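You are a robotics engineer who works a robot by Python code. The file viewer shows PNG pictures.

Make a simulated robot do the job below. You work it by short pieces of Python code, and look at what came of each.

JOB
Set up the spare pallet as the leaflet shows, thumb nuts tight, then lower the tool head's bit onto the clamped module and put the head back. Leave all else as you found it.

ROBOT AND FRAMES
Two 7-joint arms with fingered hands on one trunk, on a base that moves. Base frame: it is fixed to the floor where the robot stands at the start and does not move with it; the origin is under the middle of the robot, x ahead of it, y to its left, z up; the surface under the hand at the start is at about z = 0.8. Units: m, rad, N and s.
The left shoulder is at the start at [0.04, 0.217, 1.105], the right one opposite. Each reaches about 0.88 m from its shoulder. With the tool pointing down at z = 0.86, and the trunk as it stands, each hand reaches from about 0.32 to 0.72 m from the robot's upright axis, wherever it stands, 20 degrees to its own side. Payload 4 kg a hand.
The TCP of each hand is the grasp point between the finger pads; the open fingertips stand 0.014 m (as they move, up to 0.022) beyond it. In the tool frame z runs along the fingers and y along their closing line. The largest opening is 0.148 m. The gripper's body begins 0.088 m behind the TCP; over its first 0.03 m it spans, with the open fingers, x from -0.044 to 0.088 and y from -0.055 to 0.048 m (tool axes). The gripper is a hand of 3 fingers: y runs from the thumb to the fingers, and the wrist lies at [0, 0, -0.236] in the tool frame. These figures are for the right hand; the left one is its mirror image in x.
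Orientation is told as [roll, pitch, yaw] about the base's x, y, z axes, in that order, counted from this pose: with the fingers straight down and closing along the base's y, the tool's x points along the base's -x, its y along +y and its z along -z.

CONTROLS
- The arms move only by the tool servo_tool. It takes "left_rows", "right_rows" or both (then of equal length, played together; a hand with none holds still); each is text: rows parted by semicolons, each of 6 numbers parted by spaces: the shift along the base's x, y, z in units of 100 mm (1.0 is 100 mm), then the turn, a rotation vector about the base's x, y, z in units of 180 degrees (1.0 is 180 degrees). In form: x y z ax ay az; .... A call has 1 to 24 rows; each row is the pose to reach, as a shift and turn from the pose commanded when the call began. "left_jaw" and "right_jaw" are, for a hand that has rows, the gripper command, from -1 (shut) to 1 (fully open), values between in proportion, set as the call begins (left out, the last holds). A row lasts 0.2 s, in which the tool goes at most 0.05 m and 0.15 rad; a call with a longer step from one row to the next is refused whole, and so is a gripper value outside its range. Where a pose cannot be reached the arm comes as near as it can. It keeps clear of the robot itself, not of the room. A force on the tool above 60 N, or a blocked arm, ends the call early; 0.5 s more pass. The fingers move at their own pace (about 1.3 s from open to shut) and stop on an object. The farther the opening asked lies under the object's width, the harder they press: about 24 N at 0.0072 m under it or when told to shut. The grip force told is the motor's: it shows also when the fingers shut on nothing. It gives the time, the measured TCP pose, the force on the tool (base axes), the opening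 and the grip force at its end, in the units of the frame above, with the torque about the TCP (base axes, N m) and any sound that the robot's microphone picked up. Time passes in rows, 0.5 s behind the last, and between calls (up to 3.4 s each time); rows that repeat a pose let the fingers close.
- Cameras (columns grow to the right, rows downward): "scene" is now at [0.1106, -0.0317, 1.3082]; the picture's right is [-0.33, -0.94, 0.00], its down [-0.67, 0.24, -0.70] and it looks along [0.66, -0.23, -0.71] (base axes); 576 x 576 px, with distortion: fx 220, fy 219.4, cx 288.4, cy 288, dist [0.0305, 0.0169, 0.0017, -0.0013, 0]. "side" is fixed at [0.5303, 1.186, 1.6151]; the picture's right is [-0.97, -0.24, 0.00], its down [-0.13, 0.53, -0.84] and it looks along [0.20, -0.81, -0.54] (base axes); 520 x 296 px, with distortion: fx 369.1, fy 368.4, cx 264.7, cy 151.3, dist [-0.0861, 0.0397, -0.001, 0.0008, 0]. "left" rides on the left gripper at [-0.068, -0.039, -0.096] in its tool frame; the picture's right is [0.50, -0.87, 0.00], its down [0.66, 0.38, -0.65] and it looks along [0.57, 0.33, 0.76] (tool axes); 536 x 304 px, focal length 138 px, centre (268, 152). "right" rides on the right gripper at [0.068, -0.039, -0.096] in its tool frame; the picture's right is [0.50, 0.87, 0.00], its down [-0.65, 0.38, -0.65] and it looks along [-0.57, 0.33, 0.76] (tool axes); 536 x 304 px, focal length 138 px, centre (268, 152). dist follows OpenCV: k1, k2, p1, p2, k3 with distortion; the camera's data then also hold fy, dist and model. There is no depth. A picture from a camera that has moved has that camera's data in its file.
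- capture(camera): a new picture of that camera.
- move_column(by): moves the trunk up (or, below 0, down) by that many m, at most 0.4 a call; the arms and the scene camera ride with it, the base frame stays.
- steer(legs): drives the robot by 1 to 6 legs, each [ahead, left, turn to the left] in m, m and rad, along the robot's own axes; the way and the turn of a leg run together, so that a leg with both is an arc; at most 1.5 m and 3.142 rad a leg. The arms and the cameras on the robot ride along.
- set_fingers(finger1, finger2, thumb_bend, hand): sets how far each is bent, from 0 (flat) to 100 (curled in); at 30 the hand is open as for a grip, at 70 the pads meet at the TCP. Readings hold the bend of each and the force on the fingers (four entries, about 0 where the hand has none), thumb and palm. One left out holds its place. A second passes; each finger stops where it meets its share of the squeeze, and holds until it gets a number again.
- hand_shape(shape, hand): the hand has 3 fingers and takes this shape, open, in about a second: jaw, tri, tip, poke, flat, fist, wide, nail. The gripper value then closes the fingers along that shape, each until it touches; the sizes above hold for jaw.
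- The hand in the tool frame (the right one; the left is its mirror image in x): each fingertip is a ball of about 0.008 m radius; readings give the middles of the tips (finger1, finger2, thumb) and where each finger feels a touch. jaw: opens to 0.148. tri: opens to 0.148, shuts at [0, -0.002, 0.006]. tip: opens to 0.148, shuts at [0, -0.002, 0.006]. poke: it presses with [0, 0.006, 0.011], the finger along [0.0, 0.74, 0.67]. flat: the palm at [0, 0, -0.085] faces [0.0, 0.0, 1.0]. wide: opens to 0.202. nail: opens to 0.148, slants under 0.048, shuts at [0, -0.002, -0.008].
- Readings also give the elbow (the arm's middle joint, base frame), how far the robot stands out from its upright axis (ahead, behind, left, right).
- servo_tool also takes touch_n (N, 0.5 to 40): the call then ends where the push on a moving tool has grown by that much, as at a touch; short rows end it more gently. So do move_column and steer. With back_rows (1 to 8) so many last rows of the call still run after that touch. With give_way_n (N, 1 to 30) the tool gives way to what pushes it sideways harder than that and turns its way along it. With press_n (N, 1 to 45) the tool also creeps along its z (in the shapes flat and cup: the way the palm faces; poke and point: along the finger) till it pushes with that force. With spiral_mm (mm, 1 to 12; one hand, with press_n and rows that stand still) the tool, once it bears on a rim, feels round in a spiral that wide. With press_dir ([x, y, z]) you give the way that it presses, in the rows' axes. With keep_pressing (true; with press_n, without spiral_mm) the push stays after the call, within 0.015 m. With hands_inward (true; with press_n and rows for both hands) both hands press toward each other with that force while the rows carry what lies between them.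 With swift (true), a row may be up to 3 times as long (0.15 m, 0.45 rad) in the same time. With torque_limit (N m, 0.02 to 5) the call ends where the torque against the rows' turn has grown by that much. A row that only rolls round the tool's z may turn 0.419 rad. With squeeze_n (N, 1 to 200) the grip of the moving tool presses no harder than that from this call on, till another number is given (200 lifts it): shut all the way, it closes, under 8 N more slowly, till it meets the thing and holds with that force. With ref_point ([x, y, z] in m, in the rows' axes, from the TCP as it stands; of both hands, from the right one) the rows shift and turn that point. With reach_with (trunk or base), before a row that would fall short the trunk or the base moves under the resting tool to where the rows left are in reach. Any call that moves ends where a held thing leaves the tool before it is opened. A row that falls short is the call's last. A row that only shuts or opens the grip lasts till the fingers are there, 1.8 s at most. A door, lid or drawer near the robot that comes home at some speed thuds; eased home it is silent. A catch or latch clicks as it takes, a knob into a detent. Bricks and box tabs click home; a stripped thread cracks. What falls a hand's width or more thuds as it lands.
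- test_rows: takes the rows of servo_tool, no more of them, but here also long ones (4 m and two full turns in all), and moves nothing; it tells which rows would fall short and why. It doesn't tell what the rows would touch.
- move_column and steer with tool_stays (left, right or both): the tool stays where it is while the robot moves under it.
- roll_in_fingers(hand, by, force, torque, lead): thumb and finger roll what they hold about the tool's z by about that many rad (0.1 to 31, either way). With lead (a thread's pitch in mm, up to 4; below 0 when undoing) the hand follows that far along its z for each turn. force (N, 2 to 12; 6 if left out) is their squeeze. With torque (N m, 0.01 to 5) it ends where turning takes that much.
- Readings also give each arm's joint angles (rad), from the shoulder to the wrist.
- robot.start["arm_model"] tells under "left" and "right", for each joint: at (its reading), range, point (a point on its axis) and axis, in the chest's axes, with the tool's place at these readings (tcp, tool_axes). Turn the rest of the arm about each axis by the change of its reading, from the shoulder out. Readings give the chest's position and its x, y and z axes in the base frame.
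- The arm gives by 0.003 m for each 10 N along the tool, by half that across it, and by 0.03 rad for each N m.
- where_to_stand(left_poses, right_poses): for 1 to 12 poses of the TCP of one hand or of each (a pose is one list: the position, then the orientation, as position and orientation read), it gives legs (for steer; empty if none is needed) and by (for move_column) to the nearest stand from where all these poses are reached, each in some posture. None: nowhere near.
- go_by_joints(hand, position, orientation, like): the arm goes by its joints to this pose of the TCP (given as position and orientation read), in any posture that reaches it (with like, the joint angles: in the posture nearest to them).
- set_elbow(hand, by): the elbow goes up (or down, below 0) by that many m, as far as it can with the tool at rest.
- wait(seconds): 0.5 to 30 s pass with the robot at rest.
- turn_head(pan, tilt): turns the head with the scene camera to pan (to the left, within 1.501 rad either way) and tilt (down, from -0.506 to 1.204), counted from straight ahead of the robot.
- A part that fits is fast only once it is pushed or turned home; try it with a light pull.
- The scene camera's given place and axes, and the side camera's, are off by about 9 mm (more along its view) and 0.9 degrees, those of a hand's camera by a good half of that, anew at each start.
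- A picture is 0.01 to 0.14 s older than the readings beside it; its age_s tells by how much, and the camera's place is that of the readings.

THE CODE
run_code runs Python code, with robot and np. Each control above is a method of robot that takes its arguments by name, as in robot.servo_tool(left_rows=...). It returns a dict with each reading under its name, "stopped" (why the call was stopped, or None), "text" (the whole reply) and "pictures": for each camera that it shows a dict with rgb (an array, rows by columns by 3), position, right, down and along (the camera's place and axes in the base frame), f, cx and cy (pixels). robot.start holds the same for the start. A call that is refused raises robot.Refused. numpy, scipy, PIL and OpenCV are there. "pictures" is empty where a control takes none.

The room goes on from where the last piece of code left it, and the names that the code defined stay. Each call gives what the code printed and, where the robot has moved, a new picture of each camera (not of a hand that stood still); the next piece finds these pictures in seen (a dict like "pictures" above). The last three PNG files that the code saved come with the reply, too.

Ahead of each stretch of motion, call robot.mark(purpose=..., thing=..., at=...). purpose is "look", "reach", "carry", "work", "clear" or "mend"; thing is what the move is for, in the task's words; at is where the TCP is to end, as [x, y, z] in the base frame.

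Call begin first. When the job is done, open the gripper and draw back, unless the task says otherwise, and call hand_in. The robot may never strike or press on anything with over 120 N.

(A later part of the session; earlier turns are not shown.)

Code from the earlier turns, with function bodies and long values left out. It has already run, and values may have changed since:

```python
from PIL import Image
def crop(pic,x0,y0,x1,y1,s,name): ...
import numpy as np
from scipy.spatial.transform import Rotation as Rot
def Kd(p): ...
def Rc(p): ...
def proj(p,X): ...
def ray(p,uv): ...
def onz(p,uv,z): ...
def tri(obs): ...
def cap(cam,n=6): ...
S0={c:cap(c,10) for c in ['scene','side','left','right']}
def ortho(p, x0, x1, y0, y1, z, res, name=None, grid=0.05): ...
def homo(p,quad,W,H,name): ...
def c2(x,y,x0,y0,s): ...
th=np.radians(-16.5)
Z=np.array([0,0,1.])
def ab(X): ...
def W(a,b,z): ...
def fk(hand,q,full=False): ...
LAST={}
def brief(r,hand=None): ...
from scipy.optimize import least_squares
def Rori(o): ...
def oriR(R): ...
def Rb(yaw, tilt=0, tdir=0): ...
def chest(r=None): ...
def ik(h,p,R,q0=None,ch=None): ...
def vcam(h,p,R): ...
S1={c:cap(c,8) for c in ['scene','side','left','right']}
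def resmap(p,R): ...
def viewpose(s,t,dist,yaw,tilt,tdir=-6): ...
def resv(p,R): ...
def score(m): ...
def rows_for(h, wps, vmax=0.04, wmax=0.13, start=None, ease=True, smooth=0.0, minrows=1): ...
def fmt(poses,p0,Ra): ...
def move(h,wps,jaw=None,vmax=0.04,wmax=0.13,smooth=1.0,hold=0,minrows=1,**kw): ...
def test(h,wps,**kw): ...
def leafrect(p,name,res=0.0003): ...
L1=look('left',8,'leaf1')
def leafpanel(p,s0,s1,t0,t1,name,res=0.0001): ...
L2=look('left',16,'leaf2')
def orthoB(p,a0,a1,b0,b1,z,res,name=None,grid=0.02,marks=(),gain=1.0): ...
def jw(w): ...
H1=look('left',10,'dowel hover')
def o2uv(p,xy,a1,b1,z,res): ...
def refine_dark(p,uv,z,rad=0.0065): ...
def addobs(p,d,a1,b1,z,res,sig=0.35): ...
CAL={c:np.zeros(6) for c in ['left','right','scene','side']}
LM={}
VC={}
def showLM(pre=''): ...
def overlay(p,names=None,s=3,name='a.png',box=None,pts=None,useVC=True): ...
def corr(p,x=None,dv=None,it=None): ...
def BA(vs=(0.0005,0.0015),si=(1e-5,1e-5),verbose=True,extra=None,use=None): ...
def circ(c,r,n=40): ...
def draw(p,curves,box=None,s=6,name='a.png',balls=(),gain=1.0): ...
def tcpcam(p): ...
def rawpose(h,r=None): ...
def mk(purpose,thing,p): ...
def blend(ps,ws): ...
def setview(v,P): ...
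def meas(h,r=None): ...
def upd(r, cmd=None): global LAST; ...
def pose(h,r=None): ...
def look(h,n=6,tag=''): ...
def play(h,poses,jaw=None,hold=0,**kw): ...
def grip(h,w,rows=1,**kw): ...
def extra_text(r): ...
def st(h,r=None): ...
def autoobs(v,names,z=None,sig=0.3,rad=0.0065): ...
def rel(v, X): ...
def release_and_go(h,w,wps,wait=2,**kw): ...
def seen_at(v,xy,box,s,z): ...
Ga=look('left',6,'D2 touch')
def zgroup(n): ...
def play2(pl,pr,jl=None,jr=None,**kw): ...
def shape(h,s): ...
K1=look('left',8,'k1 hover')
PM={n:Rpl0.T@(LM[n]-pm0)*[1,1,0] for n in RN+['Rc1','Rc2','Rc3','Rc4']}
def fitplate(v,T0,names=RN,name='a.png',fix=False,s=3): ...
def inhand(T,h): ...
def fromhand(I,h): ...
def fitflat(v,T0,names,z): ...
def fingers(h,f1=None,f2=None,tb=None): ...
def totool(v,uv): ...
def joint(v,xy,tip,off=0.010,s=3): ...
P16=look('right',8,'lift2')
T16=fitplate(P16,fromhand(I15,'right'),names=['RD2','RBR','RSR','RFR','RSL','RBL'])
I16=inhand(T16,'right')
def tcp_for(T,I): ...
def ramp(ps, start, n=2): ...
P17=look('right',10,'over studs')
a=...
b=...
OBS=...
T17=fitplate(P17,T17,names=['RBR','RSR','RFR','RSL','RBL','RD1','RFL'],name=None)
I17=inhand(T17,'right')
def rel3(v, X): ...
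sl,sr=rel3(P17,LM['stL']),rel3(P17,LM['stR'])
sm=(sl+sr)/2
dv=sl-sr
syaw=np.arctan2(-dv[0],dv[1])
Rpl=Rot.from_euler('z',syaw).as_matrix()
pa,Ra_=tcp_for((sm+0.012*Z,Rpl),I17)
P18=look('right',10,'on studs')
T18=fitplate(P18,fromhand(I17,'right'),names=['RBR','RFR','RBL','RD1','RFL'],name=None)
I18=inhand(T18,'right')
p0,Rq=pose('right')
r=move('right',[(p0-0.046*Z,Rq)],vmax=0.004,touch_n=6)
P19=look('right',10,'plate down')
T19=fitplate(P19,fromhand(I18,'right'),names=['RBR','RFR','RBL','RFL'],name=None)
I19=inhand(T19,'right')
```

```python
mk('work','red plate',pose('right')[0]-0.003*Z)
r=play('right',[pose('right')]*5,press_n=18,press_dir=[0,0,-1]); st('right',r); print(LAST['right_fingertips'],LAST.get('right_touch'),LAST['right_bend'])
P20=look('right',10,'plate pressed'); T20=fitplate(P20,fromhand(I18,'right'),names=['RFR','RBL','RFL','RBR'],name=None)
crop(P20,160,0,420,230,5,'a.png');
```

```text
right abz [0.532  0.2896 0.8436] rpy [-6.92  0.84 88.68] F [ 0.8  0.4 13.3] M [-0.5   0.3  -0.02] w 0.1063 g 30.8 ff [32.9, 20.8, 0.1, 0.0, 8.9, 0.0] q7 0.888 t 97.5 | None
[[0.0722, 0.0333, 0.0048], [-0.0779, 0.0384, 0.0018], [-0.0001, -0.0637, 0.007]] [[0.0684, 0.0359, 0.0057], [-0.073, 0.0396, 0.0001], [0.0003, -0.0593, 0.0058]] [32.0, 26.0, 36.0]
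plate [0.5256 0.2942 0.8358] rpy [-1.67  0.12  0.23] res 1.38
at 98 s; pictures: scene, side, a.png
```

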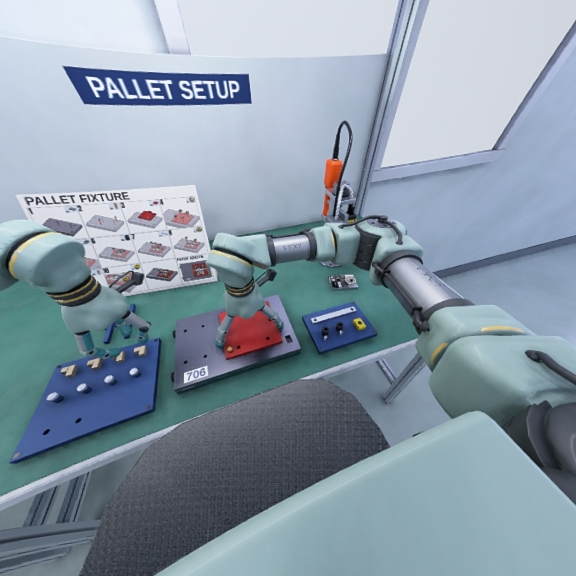

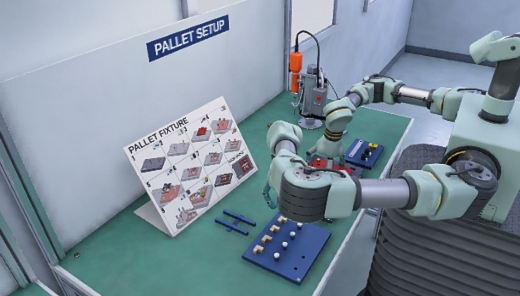

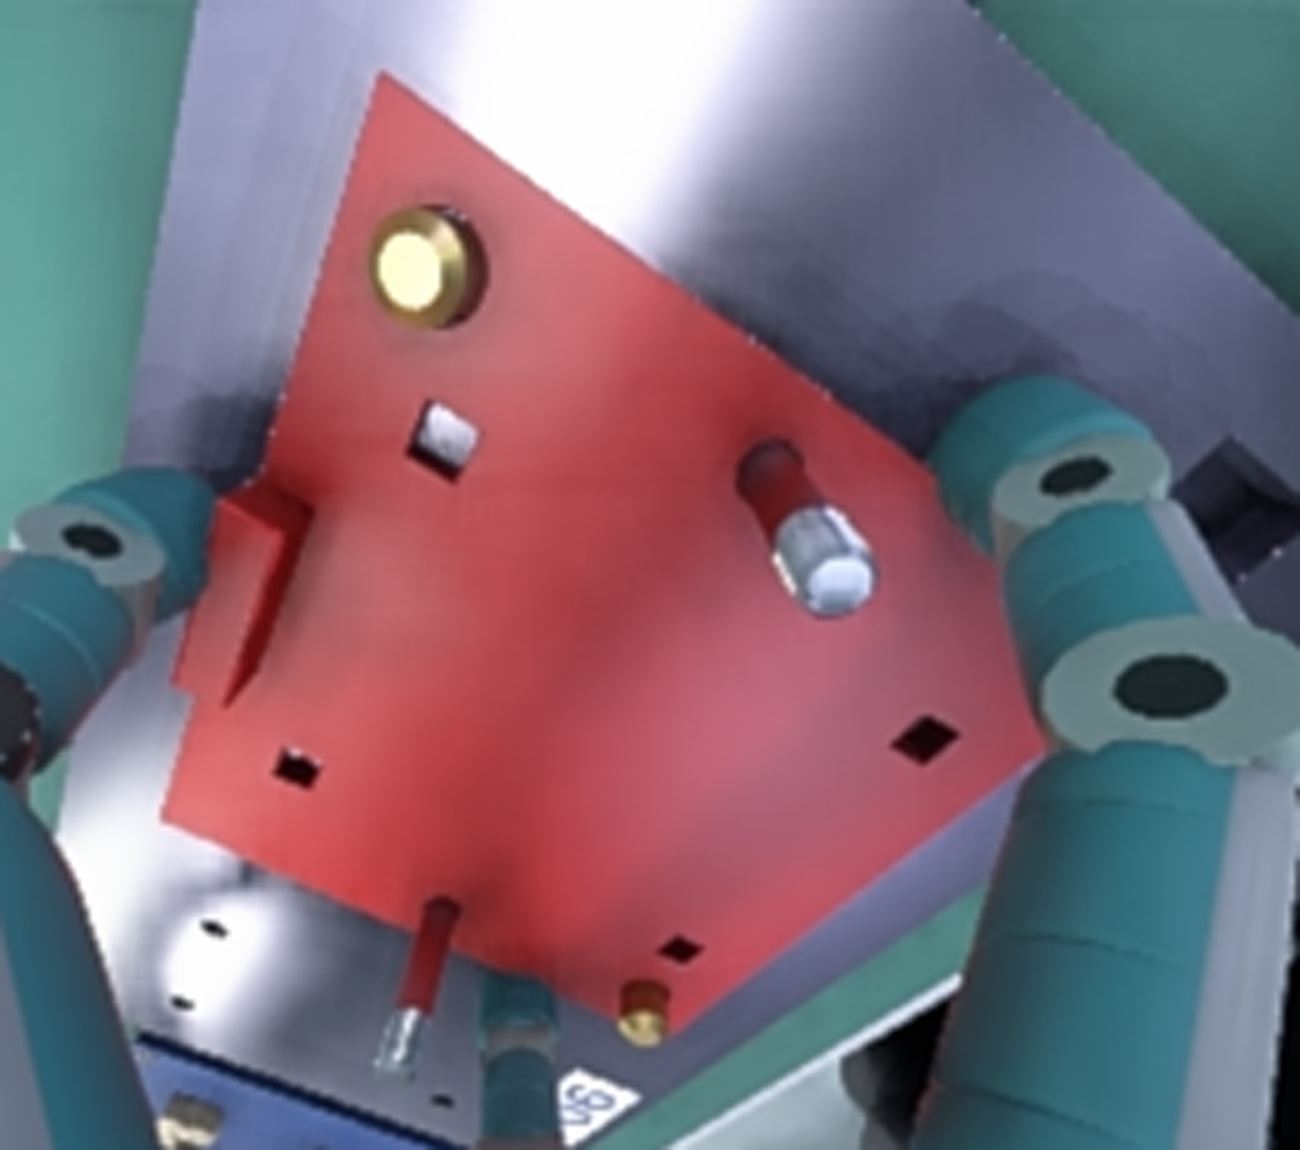

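```python
p0,Rq=pose('right')
mk('clear','red plate',p0+0.04*Z)
Rv=Rb(89.5)
ps=[(p0+0.004*Z,Rq),(p0+0.006*Z,Rq)]+rows_for('right',[(p0+0.025*Z,Rq),(W(0.524,0.2935,0.89),Rv)],vmax=0.015,start=(p0+0.006*Z,Rq),smooth=0.5)
r=play('right',ps,jaw=0.74); st('right',r)
P21=look('right',10,'plate released'); T21=fitplate(P21,(W(0.5246,0.2938,0.835),Rpl),names=['RFR','RBL','RFL','RBR'],name='a.png')
```

```text
right abz [0.5232 0.2937 0.8812] rpy [-0.76 -0.89 89.61] F [ 0.2 -0.3  0.5] M [ 0.02 -0.02  0.01] w 0.1759 g 0.0 ff [0.1, 0.1, 0.1, 0.1, 0.0, 0.0] q7 0.806 t 99.3 | None
plate [0.5257 0.2944 0.8353] rpy [-2.14  0.91  0.42] res 2.02
at 99 s; pictures: scene, right, side, a.png
```

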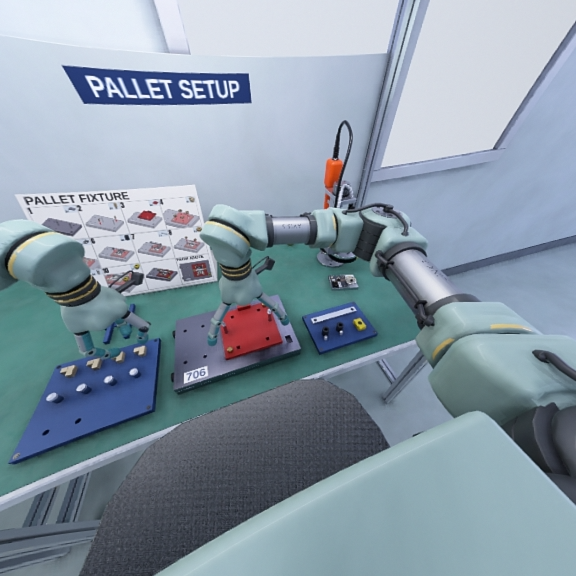

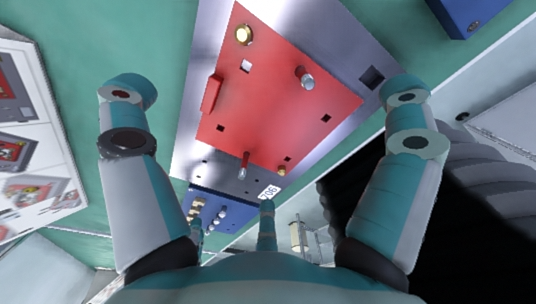

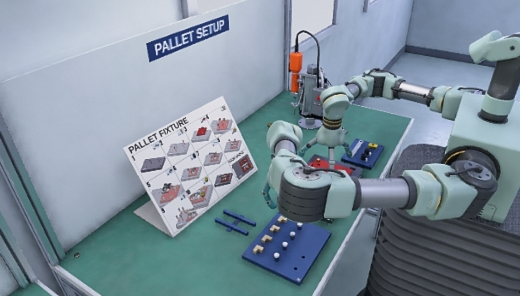

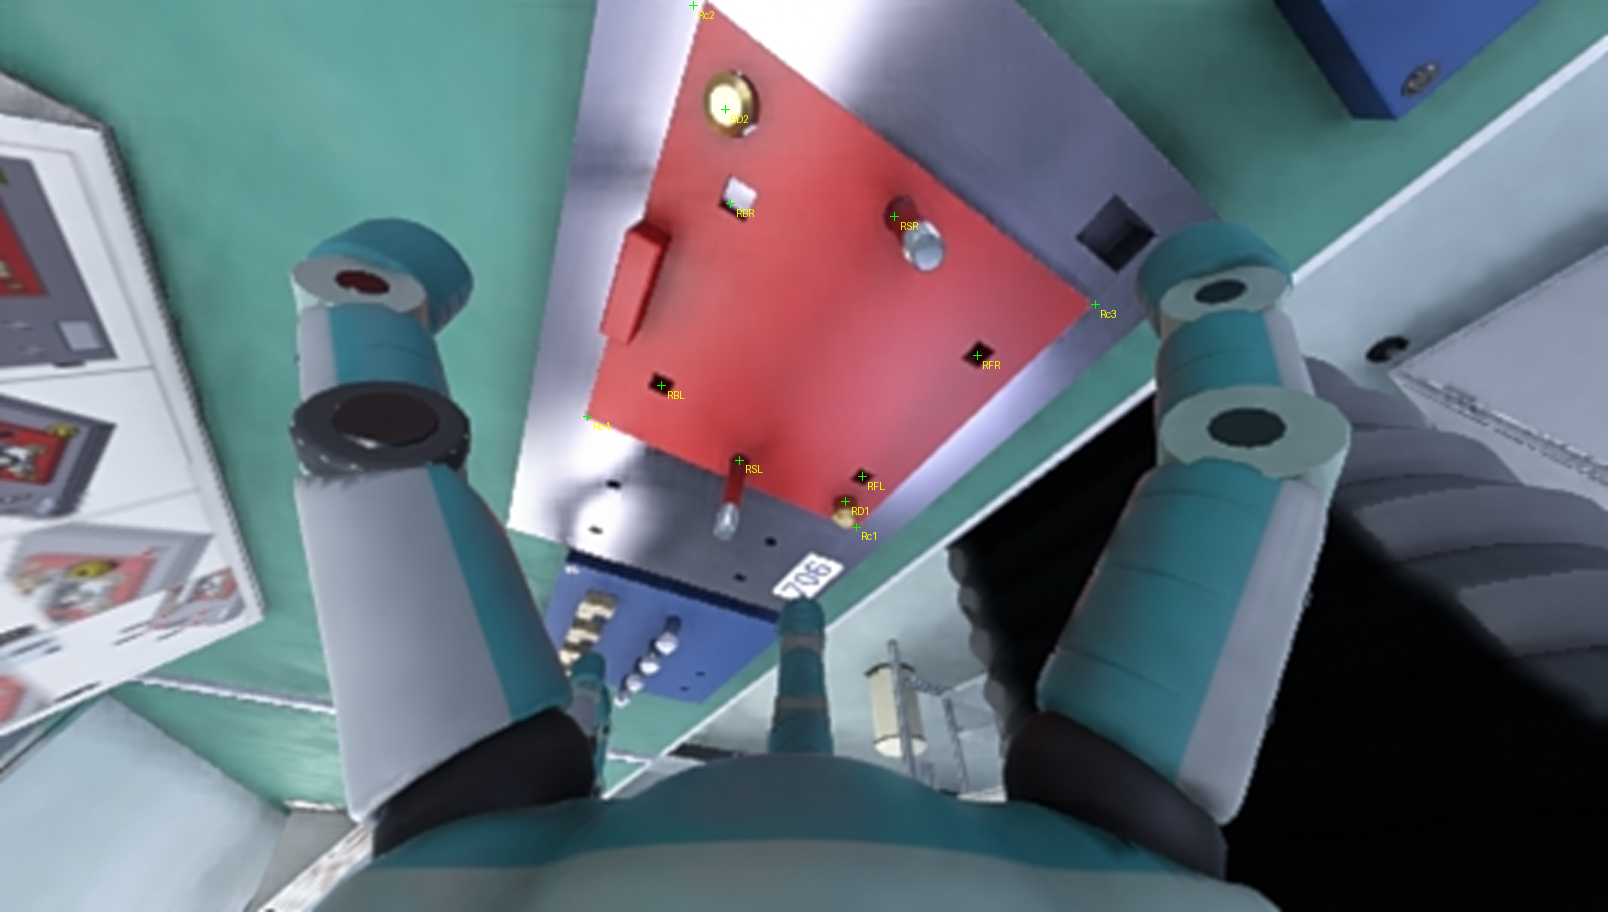

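```python
p0,Rq=pose('right'); pc=W(0.5225,0.2938,0)
mk('work','red plate',pc+0.849*Z)
ps=[(p0*(1-k)+(pc+0.879*Z)*k,Rv) for k in (0.25,0.5,0.75,1.0)]+[(pc+z*Z,Rv) for z in (0.875,0.868,0.861,0.857)]
r=play('right',ps,jaw=-0.85); st('right',r); print(LAST['right_fingertips'])
r=move('right',[(pc+0.846*Z,Rv)],vmax=0.003,touch_n=3); st('right',r); print(LAST['right_fingertips'],LAST.get('right_touch'))
r=play('right',[pose('right')]*5,press_n=28); st('right',r); print(LAST['right_fingertips'],LAST.get('right_touch'))
P22=look('right',10,'plate pushed'); crop(P22,120,0,460,230,4,'a.png');
```

```text
right abz [0.5227 0.2937 0.8572] rpy [-0.1   0.12 89.49] F [ 0.  -0.8  0.1] M [-0.02 -0.02  0.06] w 0.0503 g 0.0 ff [0.0, 0.0, 0.1, 0.0, 0.0, 0.1] q7 0.815 t 101.5 | None
[[0.02, 0.0121, 0.0054], [-0.0223, 0.0129, 0.0059], [-0.0005, -0.0435, 0.0065]]
right abz [0.5227 0.2938 0.8527] rpy [ 0.13  0.11 89.58] F [-0.2  0.5  6.9] M [-0.   -0.02  0.01] w 0.0135 g 0.0 ff [1.8, 1.8, 0.0, 0.0, 2.9, 0.0] q7 0.81 t 103.3 | stopped in row 5 (right hand): the force on the tool changed by as much as was asked; the commanded pose now lies on the row's line, as far along as the tool got
  >> stopped in row 5 (right hand): the force on the tool changed by as much as was asked; the commanded pose now lies on the row's line, as far along as the tool got
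[[0.0121, 0.0063, 0.006], [-0.0117, 0.0074, 0.0053], [0.0001, -0.0149, 0.0063]] [[0.0116, 0.0067, 0.0151], [-0.0122, 0.0053, 0.015], [-0.001, -0.0159, 0.0146]]
right abz [0.5229 0.2934 0.8524] rpy [-0.34  0.05 89.6 ] F [-1.1 -1.2 28. ] M [-0.1  -0.03  0.06] w 0.0163 g 0.0 ff [13.1, 5.0, 0.0, 0.1, 10.2, 0.1] q7 0.812 t 104.5 | None
[[0.0137, 0.0081, 0.0058], [-0.0128, 0.0082, 0.0049], [0.0001, -0.0149, 0.0063]] [[0.0122, 0.01, 0.0148], [-0.0122, 0.0081, 0.014], [0.0, -0.0163, 0.0154]]
at 105 s; pictures: scene, right, side, a.png
```

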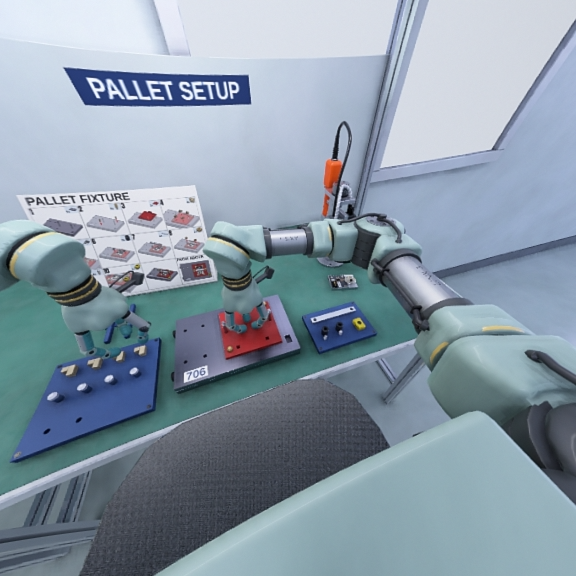

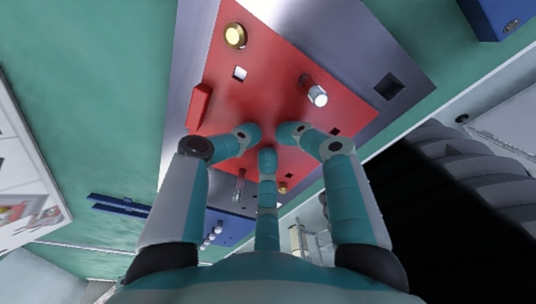

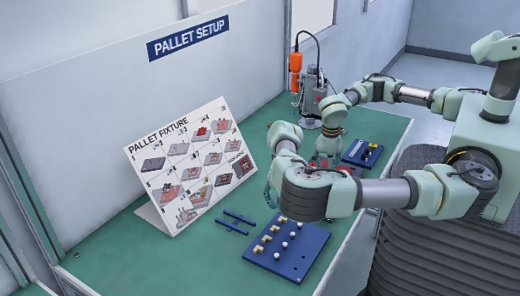

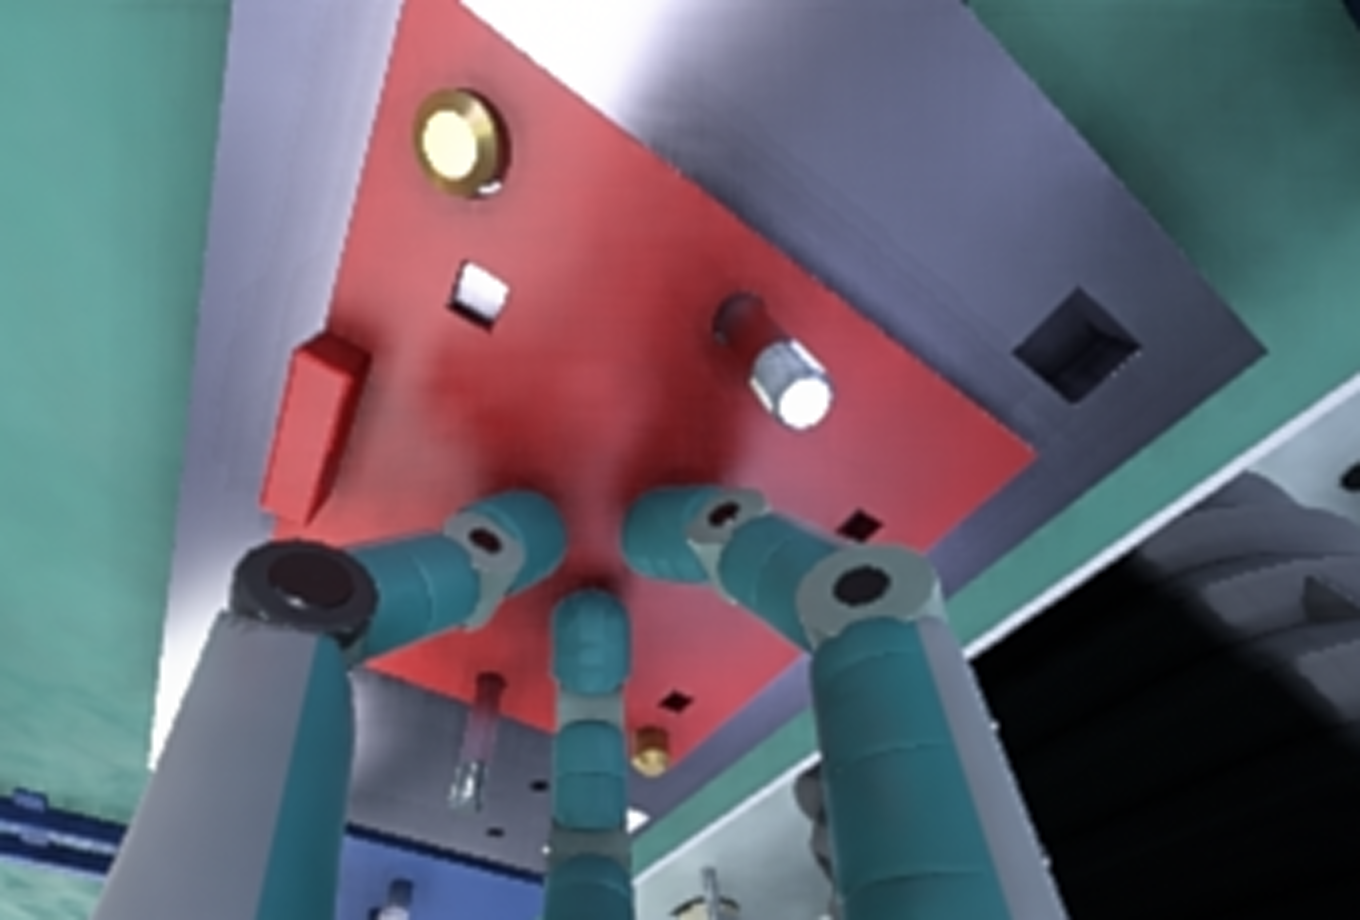

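```python
crop(P21,160,0,400,120,7,'a.png'); crop(P21,160,110,330,220,9,'b.png'); 
sdv=cap('side',6); crop(sdv,290,135,375,200,14,'c.png');
```

```text
at 105 s; pictures: a.png, b.png, c.png
```

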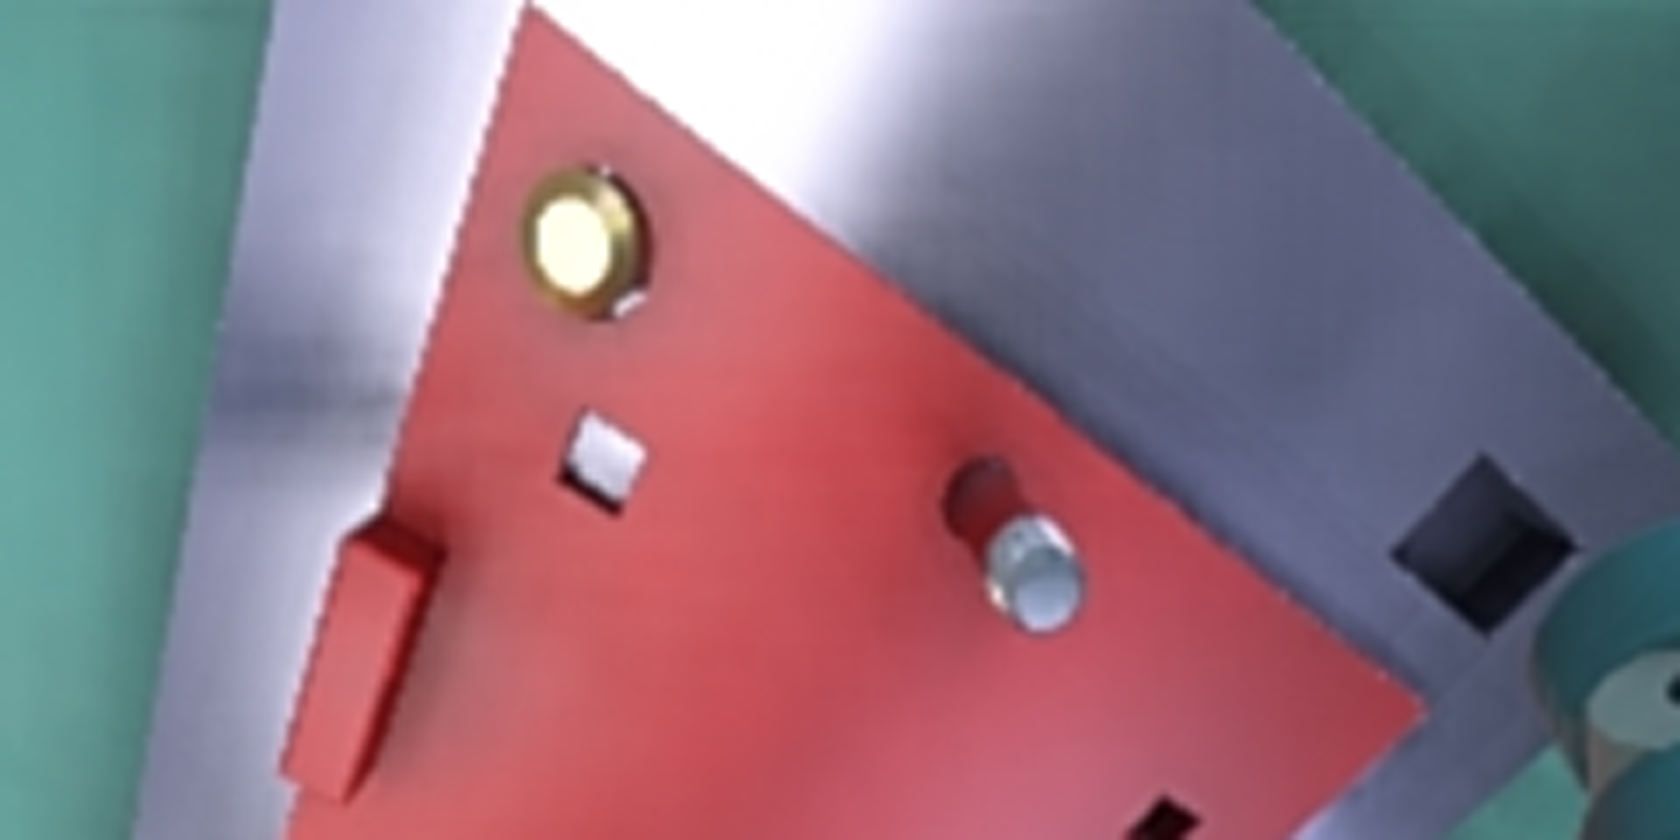

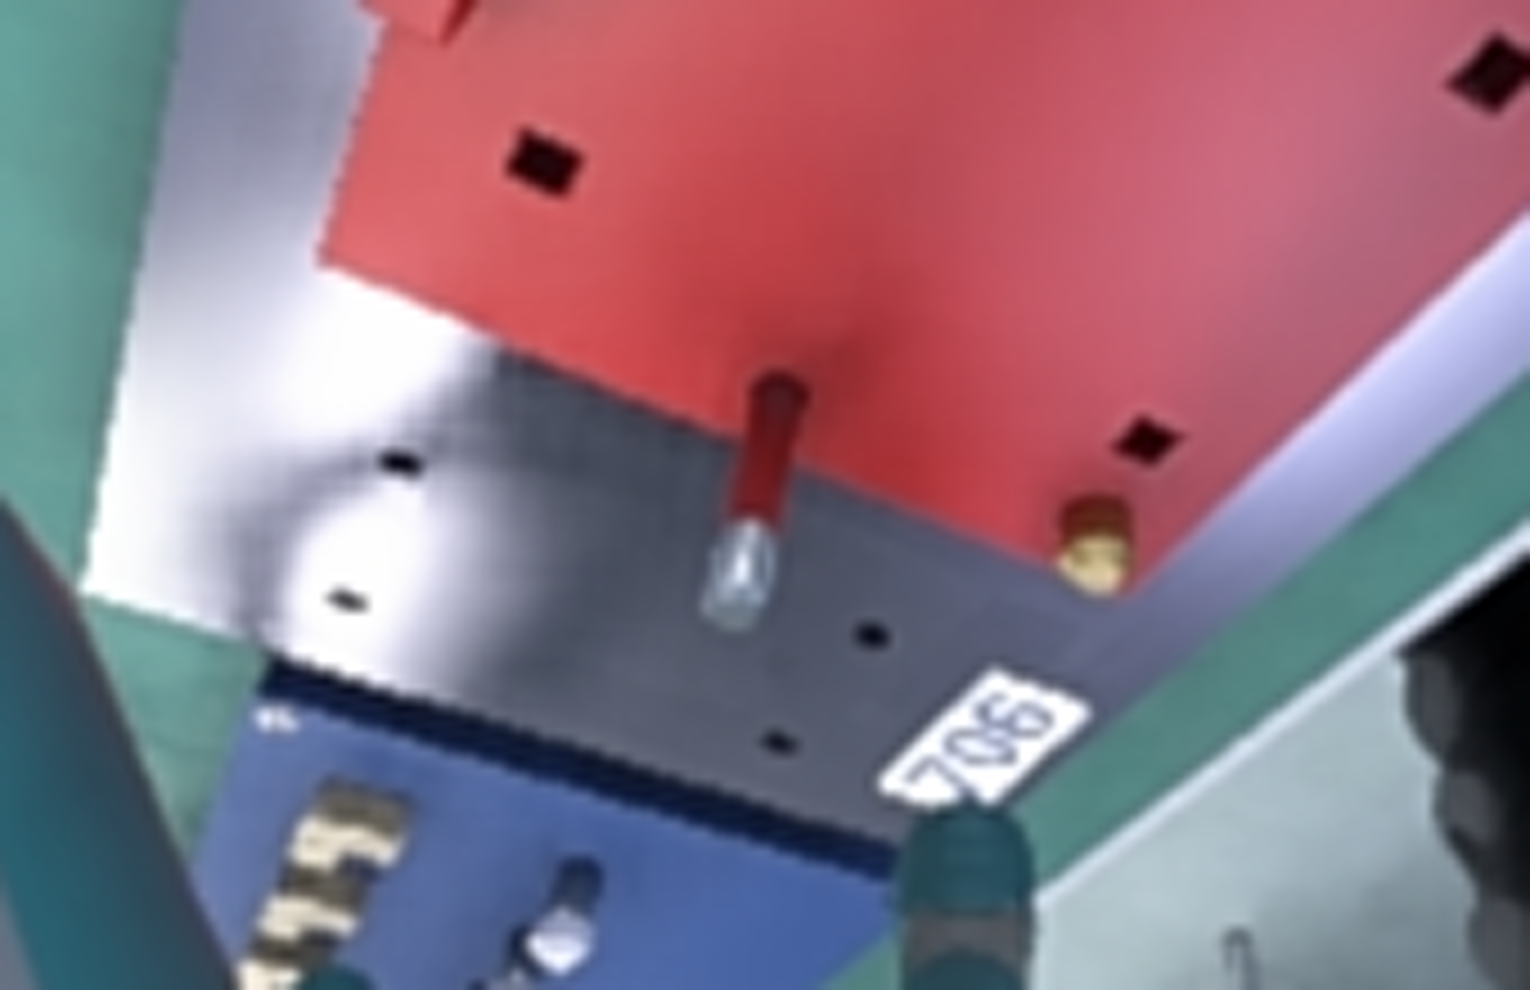

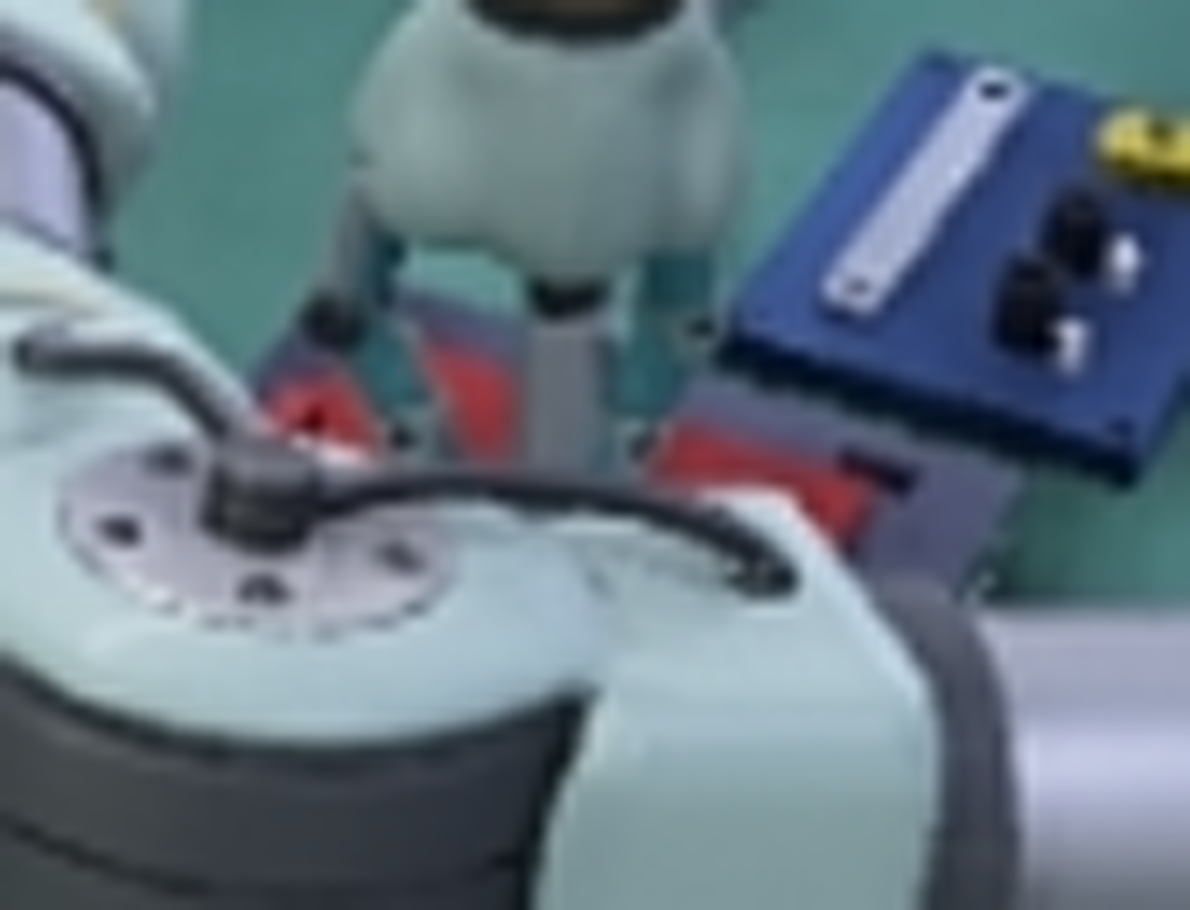

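```python
A=lambda x,y:c2(x,y,160,0,7); B=lambda x,y:c2(x,y,160,110,9)
for n,uv in dict(HBR=B(401,462),HBL=B(347,600),HFR=B(871,635),HFL=B(778,742),stR=A(1042,590),stL=B(731,606),rtFL=c2(1421,78,0,0,3),palBL=B(82,592)).items(): OBS.append((P21,n,uv,0.35))
for n,uv in dict(Dq1=A(1483,451),Dq2=A(1390,553),Dq3=A(1486,637)).items(): OBS.append((P21,n,uv,0.35))
C_=lambda x,y:c2(x,y,120,0,4)
for n,uv in dict(stR=C_(803,403),palFR=C_(1268,352),Dq1=C_(1079,287),Dq2=C_(1012,353),Dq3=C_(1076,405),Dq4=C_(1141,345),HFR=C_(540,786),HFL=C_(495,832)).items(): OBS.append((P22,n,uv,0.4))
BA(vs=(0.0005,0.002),verbose=False); print(VC[id(P21)]*1000,VC[id(P22)]*1000,CAL['right']*1000); showLM('D')
def fitpts(v,d,T0,useVC=True,model=None):
    model=model or PM; q=corr(v) if useVC else corr(v,None,np.zeros(6)); p,R=T0; uv=np.array(list(d.values())); M=np.array([model[n] for n in d])
    f=lambda x: (proj(q,p+x[:3]+M@(Rot.from_rotvec(x[3:]).as_matrix()@R).T)-uv).ravel()
    so=least_squares(f,np.zeros(6),x_scale=0.001); p=p+so.x[:3]; R=Rot.from_rotvec(so.x[3:]).as_matrix()@R
    print('fit',ab(p),'rpy',np.degrees(Rot.from_matrix(Rot.from_euler('z',-th).as_matrix()@R).as_euler('xyz')).round(2),'res',np.abs(so.fun).max().round(2)); return p,R
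T=fitpts(P21,dict(Rc2=A(528,2),Rc3=A(1430,714),Rc4=B(318,262),RBR=A(603,463),RBL=B(545,162),RFL=B(1147,441),RFR=B(1496,74)),T21)
print({n:ab(T[0]+T[1]@PM[n]).tolist() for n in ['RD1','RD2','Rc1','Rc2','Rc3','Rc4']})
T=fitpts(P22,dict(Rc3=C_(1037,456),RBR=C_(479,295),RFL=C_(676,701),RFR=C_(860,525),RSR=C_(738,318),RSL=C_(490,682)),T21)
```

```text
cost 130.2 n 348
{'bar': 0.8196, 'blk': 0.824, 'pal': 0.826, 'pin': 0.8348, 'red': 0.8079, 'sp': 0.8333, 'stud': 0.8772, 'tray': 0.8121}
[ 0.24501366  0.56488169 -0.11616236 -1.11307281  0.30470723 -0.53361594] [-0.15263707  0.02461426 -0.00583766 -0.59355644 -0.35135316  0.3756097 ] [-0.1818612   1.6489382   0.04842947  5.05988447  0.60966235 -2.80267325]
D1 [0.4688, 0.3499, 0.826]; D2 [0.5776, 0.2373, 0.826]; Dq1 [0.4677, 0.1989, 0.826]; Dq2 [0.4677, 0.213, 0.826]; Dq3 [0.4456, 0.213, 0.826]; Dq4 [0.4462, 0.1988, 0.826]
fit [0.5244 0.2939 0.8357] rpy [-0.22  0.24 -0.6 ] res 0.4
{'RD1': [0.4676, 0.3504, 0.8357], 'RD2': [0.577, 0.2373, 0.8357], 'Rc1': [0.4519, 0.3649, 0.8358], 'Rc2': [0.5903, 0.2235, 0.8357], 'Rc3': [0.4508, 0.2245, 0.8363], 'Rc4': [0.5921, 0.3627, 0.8352]}
fit [0.5251 0.2935 0.8354] rpy [ 0.35  0.63 -0.59] res 0.84
at 105 s; pictures: none, as the robot has not moved
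```

```python
def bottom(v,top,uvb):
    q=corr(v); zs=np.arange(0.79,0.83,0.0001); X=np.array([[top[0],top[1],z] for z in zs]); e=np.linalg.norm(proj(q,X)-uvb,axis=1); return zs[e.argmin()].round(4),e.min().round(2)
print('tray L1',bottom(L1,onz(corr(L1),c2(745,407,280,0,5),0.8121)[0],c2(708,387,280,0,5)))
print('tray L2',bottom(L2,onz(corr(L2),c2(905,676,280,0,5),0.8121)[0],c2(868,641,280,0,5)))
print('pal L1',bottom(L1,onz(corr(L1),c2(603,238,280,0,5),0.826)[0],c2(537,213,280,0,5)))
print('pal H1',bottom(H1,onz(corr(H1),c2(1301,124,0,0,3),0.826)[0],c2(1229,119,0,0,3)))
print('tray P17',bottom(P17,onz(corr(P17),c2(972,412,330,0,8),0.8121)[0],c2(882,412,330,0,8)))
def depthcirc(v,n,r,box,s=16):
    c=LM[n]; return draw(v,[circ(c,r),circ(c-0.008*Z,r),circ(c-0.0095*Z,r)],box,s,None,gain=1.4)
a=draw(Ga,[],(160,40,205,110),14,None,gain=1.4); b=depthcirc(Ga,'RD1',0.0065,(160,40,205,110),14); Image.fromarray(np.hstack([a,b])).save('a.png')
```

```text
tray L1 (np.float64(0.7995), np.float64(0.04))
tray L2 (np.float64(0.7984), np.float64(0.16))
pal L1 (np.float64(0.7987), np.float64(0.56))
pal H1 (np.float64(0.7989), np.float64(0.05))
tray P17 (np.float64(0.7989), np.float64(0.13))
at 105 s; pictures: a.png
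```

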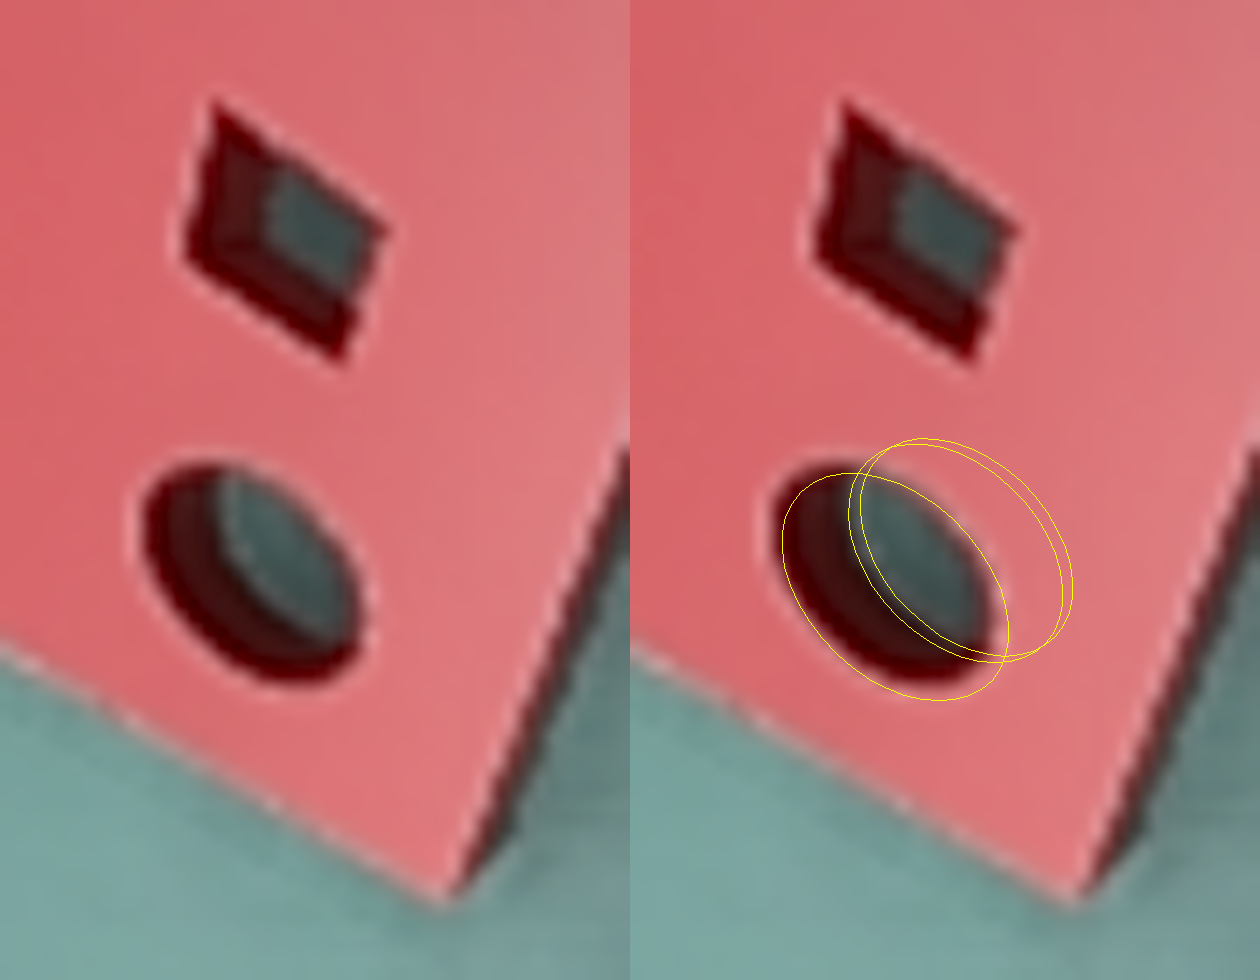

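```python
EX=lambda c,X,zg:np.array([(zg['pal']-0.828)/0.0002])
BA(vs=(0.0005,0.002),verbose=False,extra=EX); print({c:np.round(CAL[c]*1000,1) for c in CAL}); showLM('k'); showLM('st'); showLM('D')
a=orthoB(corr(S1['right']),0.56,0.68,-0.11,0.01,0.808,0.00015,None,grid=0.01,gain=1.3); b=orthoB(corr(S0['scene']),0.56,0.68,-0.11,0.01,0.808,0.00015,None,grid=0.01,gain=1.3)
Image.fromarray(np.hstack([a,b])).save('a.png')
orthoB(corr(K1),0.53,0.59,0.53,0.625,0.826,0.00007,'b.png',grid=0.005)
crop(S1['right'],195,130,260,180,18,'c.png');
```

```text
cost 131.4 n 348
{'bar': 0.8216, 'blk': 0.8259, 'pal': 0.828, 'pin': 0.8367, 'red': 0.8099, 'sp': 0.8353, 'stud': 0.8792, 'tray': 0.814}
{'left': array([ 2.6,  4.3,  3.2, -9.5, -7.4,  3.1]), 'right': array([-0.2,  3. , -1.3,  5. ,  0.8, -3.1]), 'scene': array([ -0.3,   3.3, -11.3,  -3.5,  -3.1,   7.1]), 'side': array([-0.4,  3.9,  1.5, -7.1, -6.8,  7.5])}
k1BL [0.5644, 0.5707, 0.8259]; k1FR [0.5419, 0.5472, 0.8259]; k4BL [0.5656, 0.708, 0.826]; k4FR [0.5424, 0.6848, 0.8259]; k2BL [0.5653, 0.6162, 0.826]; k2FR [0.5418, 0.5943, 0.8259]; k3BL [0.5646, 0.6633, 0.8259]; k3FR [0.5425, 0.6405, 0.826]
stL [0.5251, 0.3521, 0.8792]; stR [0.5243, 0.2359, 0.8792]
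D1 [0.4687, 0.3501, 0.828]; D2 [0.5775, 0.2375, 0.828]; Dq1 [0.4677, 0.199, 0.828]; Dq2 [0.4677, 0.2131, 0.828]; Dq3 [0.4456, 0.2132, 0.828]; Dq4 [0.4462, 0.1989, 0.828]
at 105 s; pictures: a.png, b.png, c.png
```

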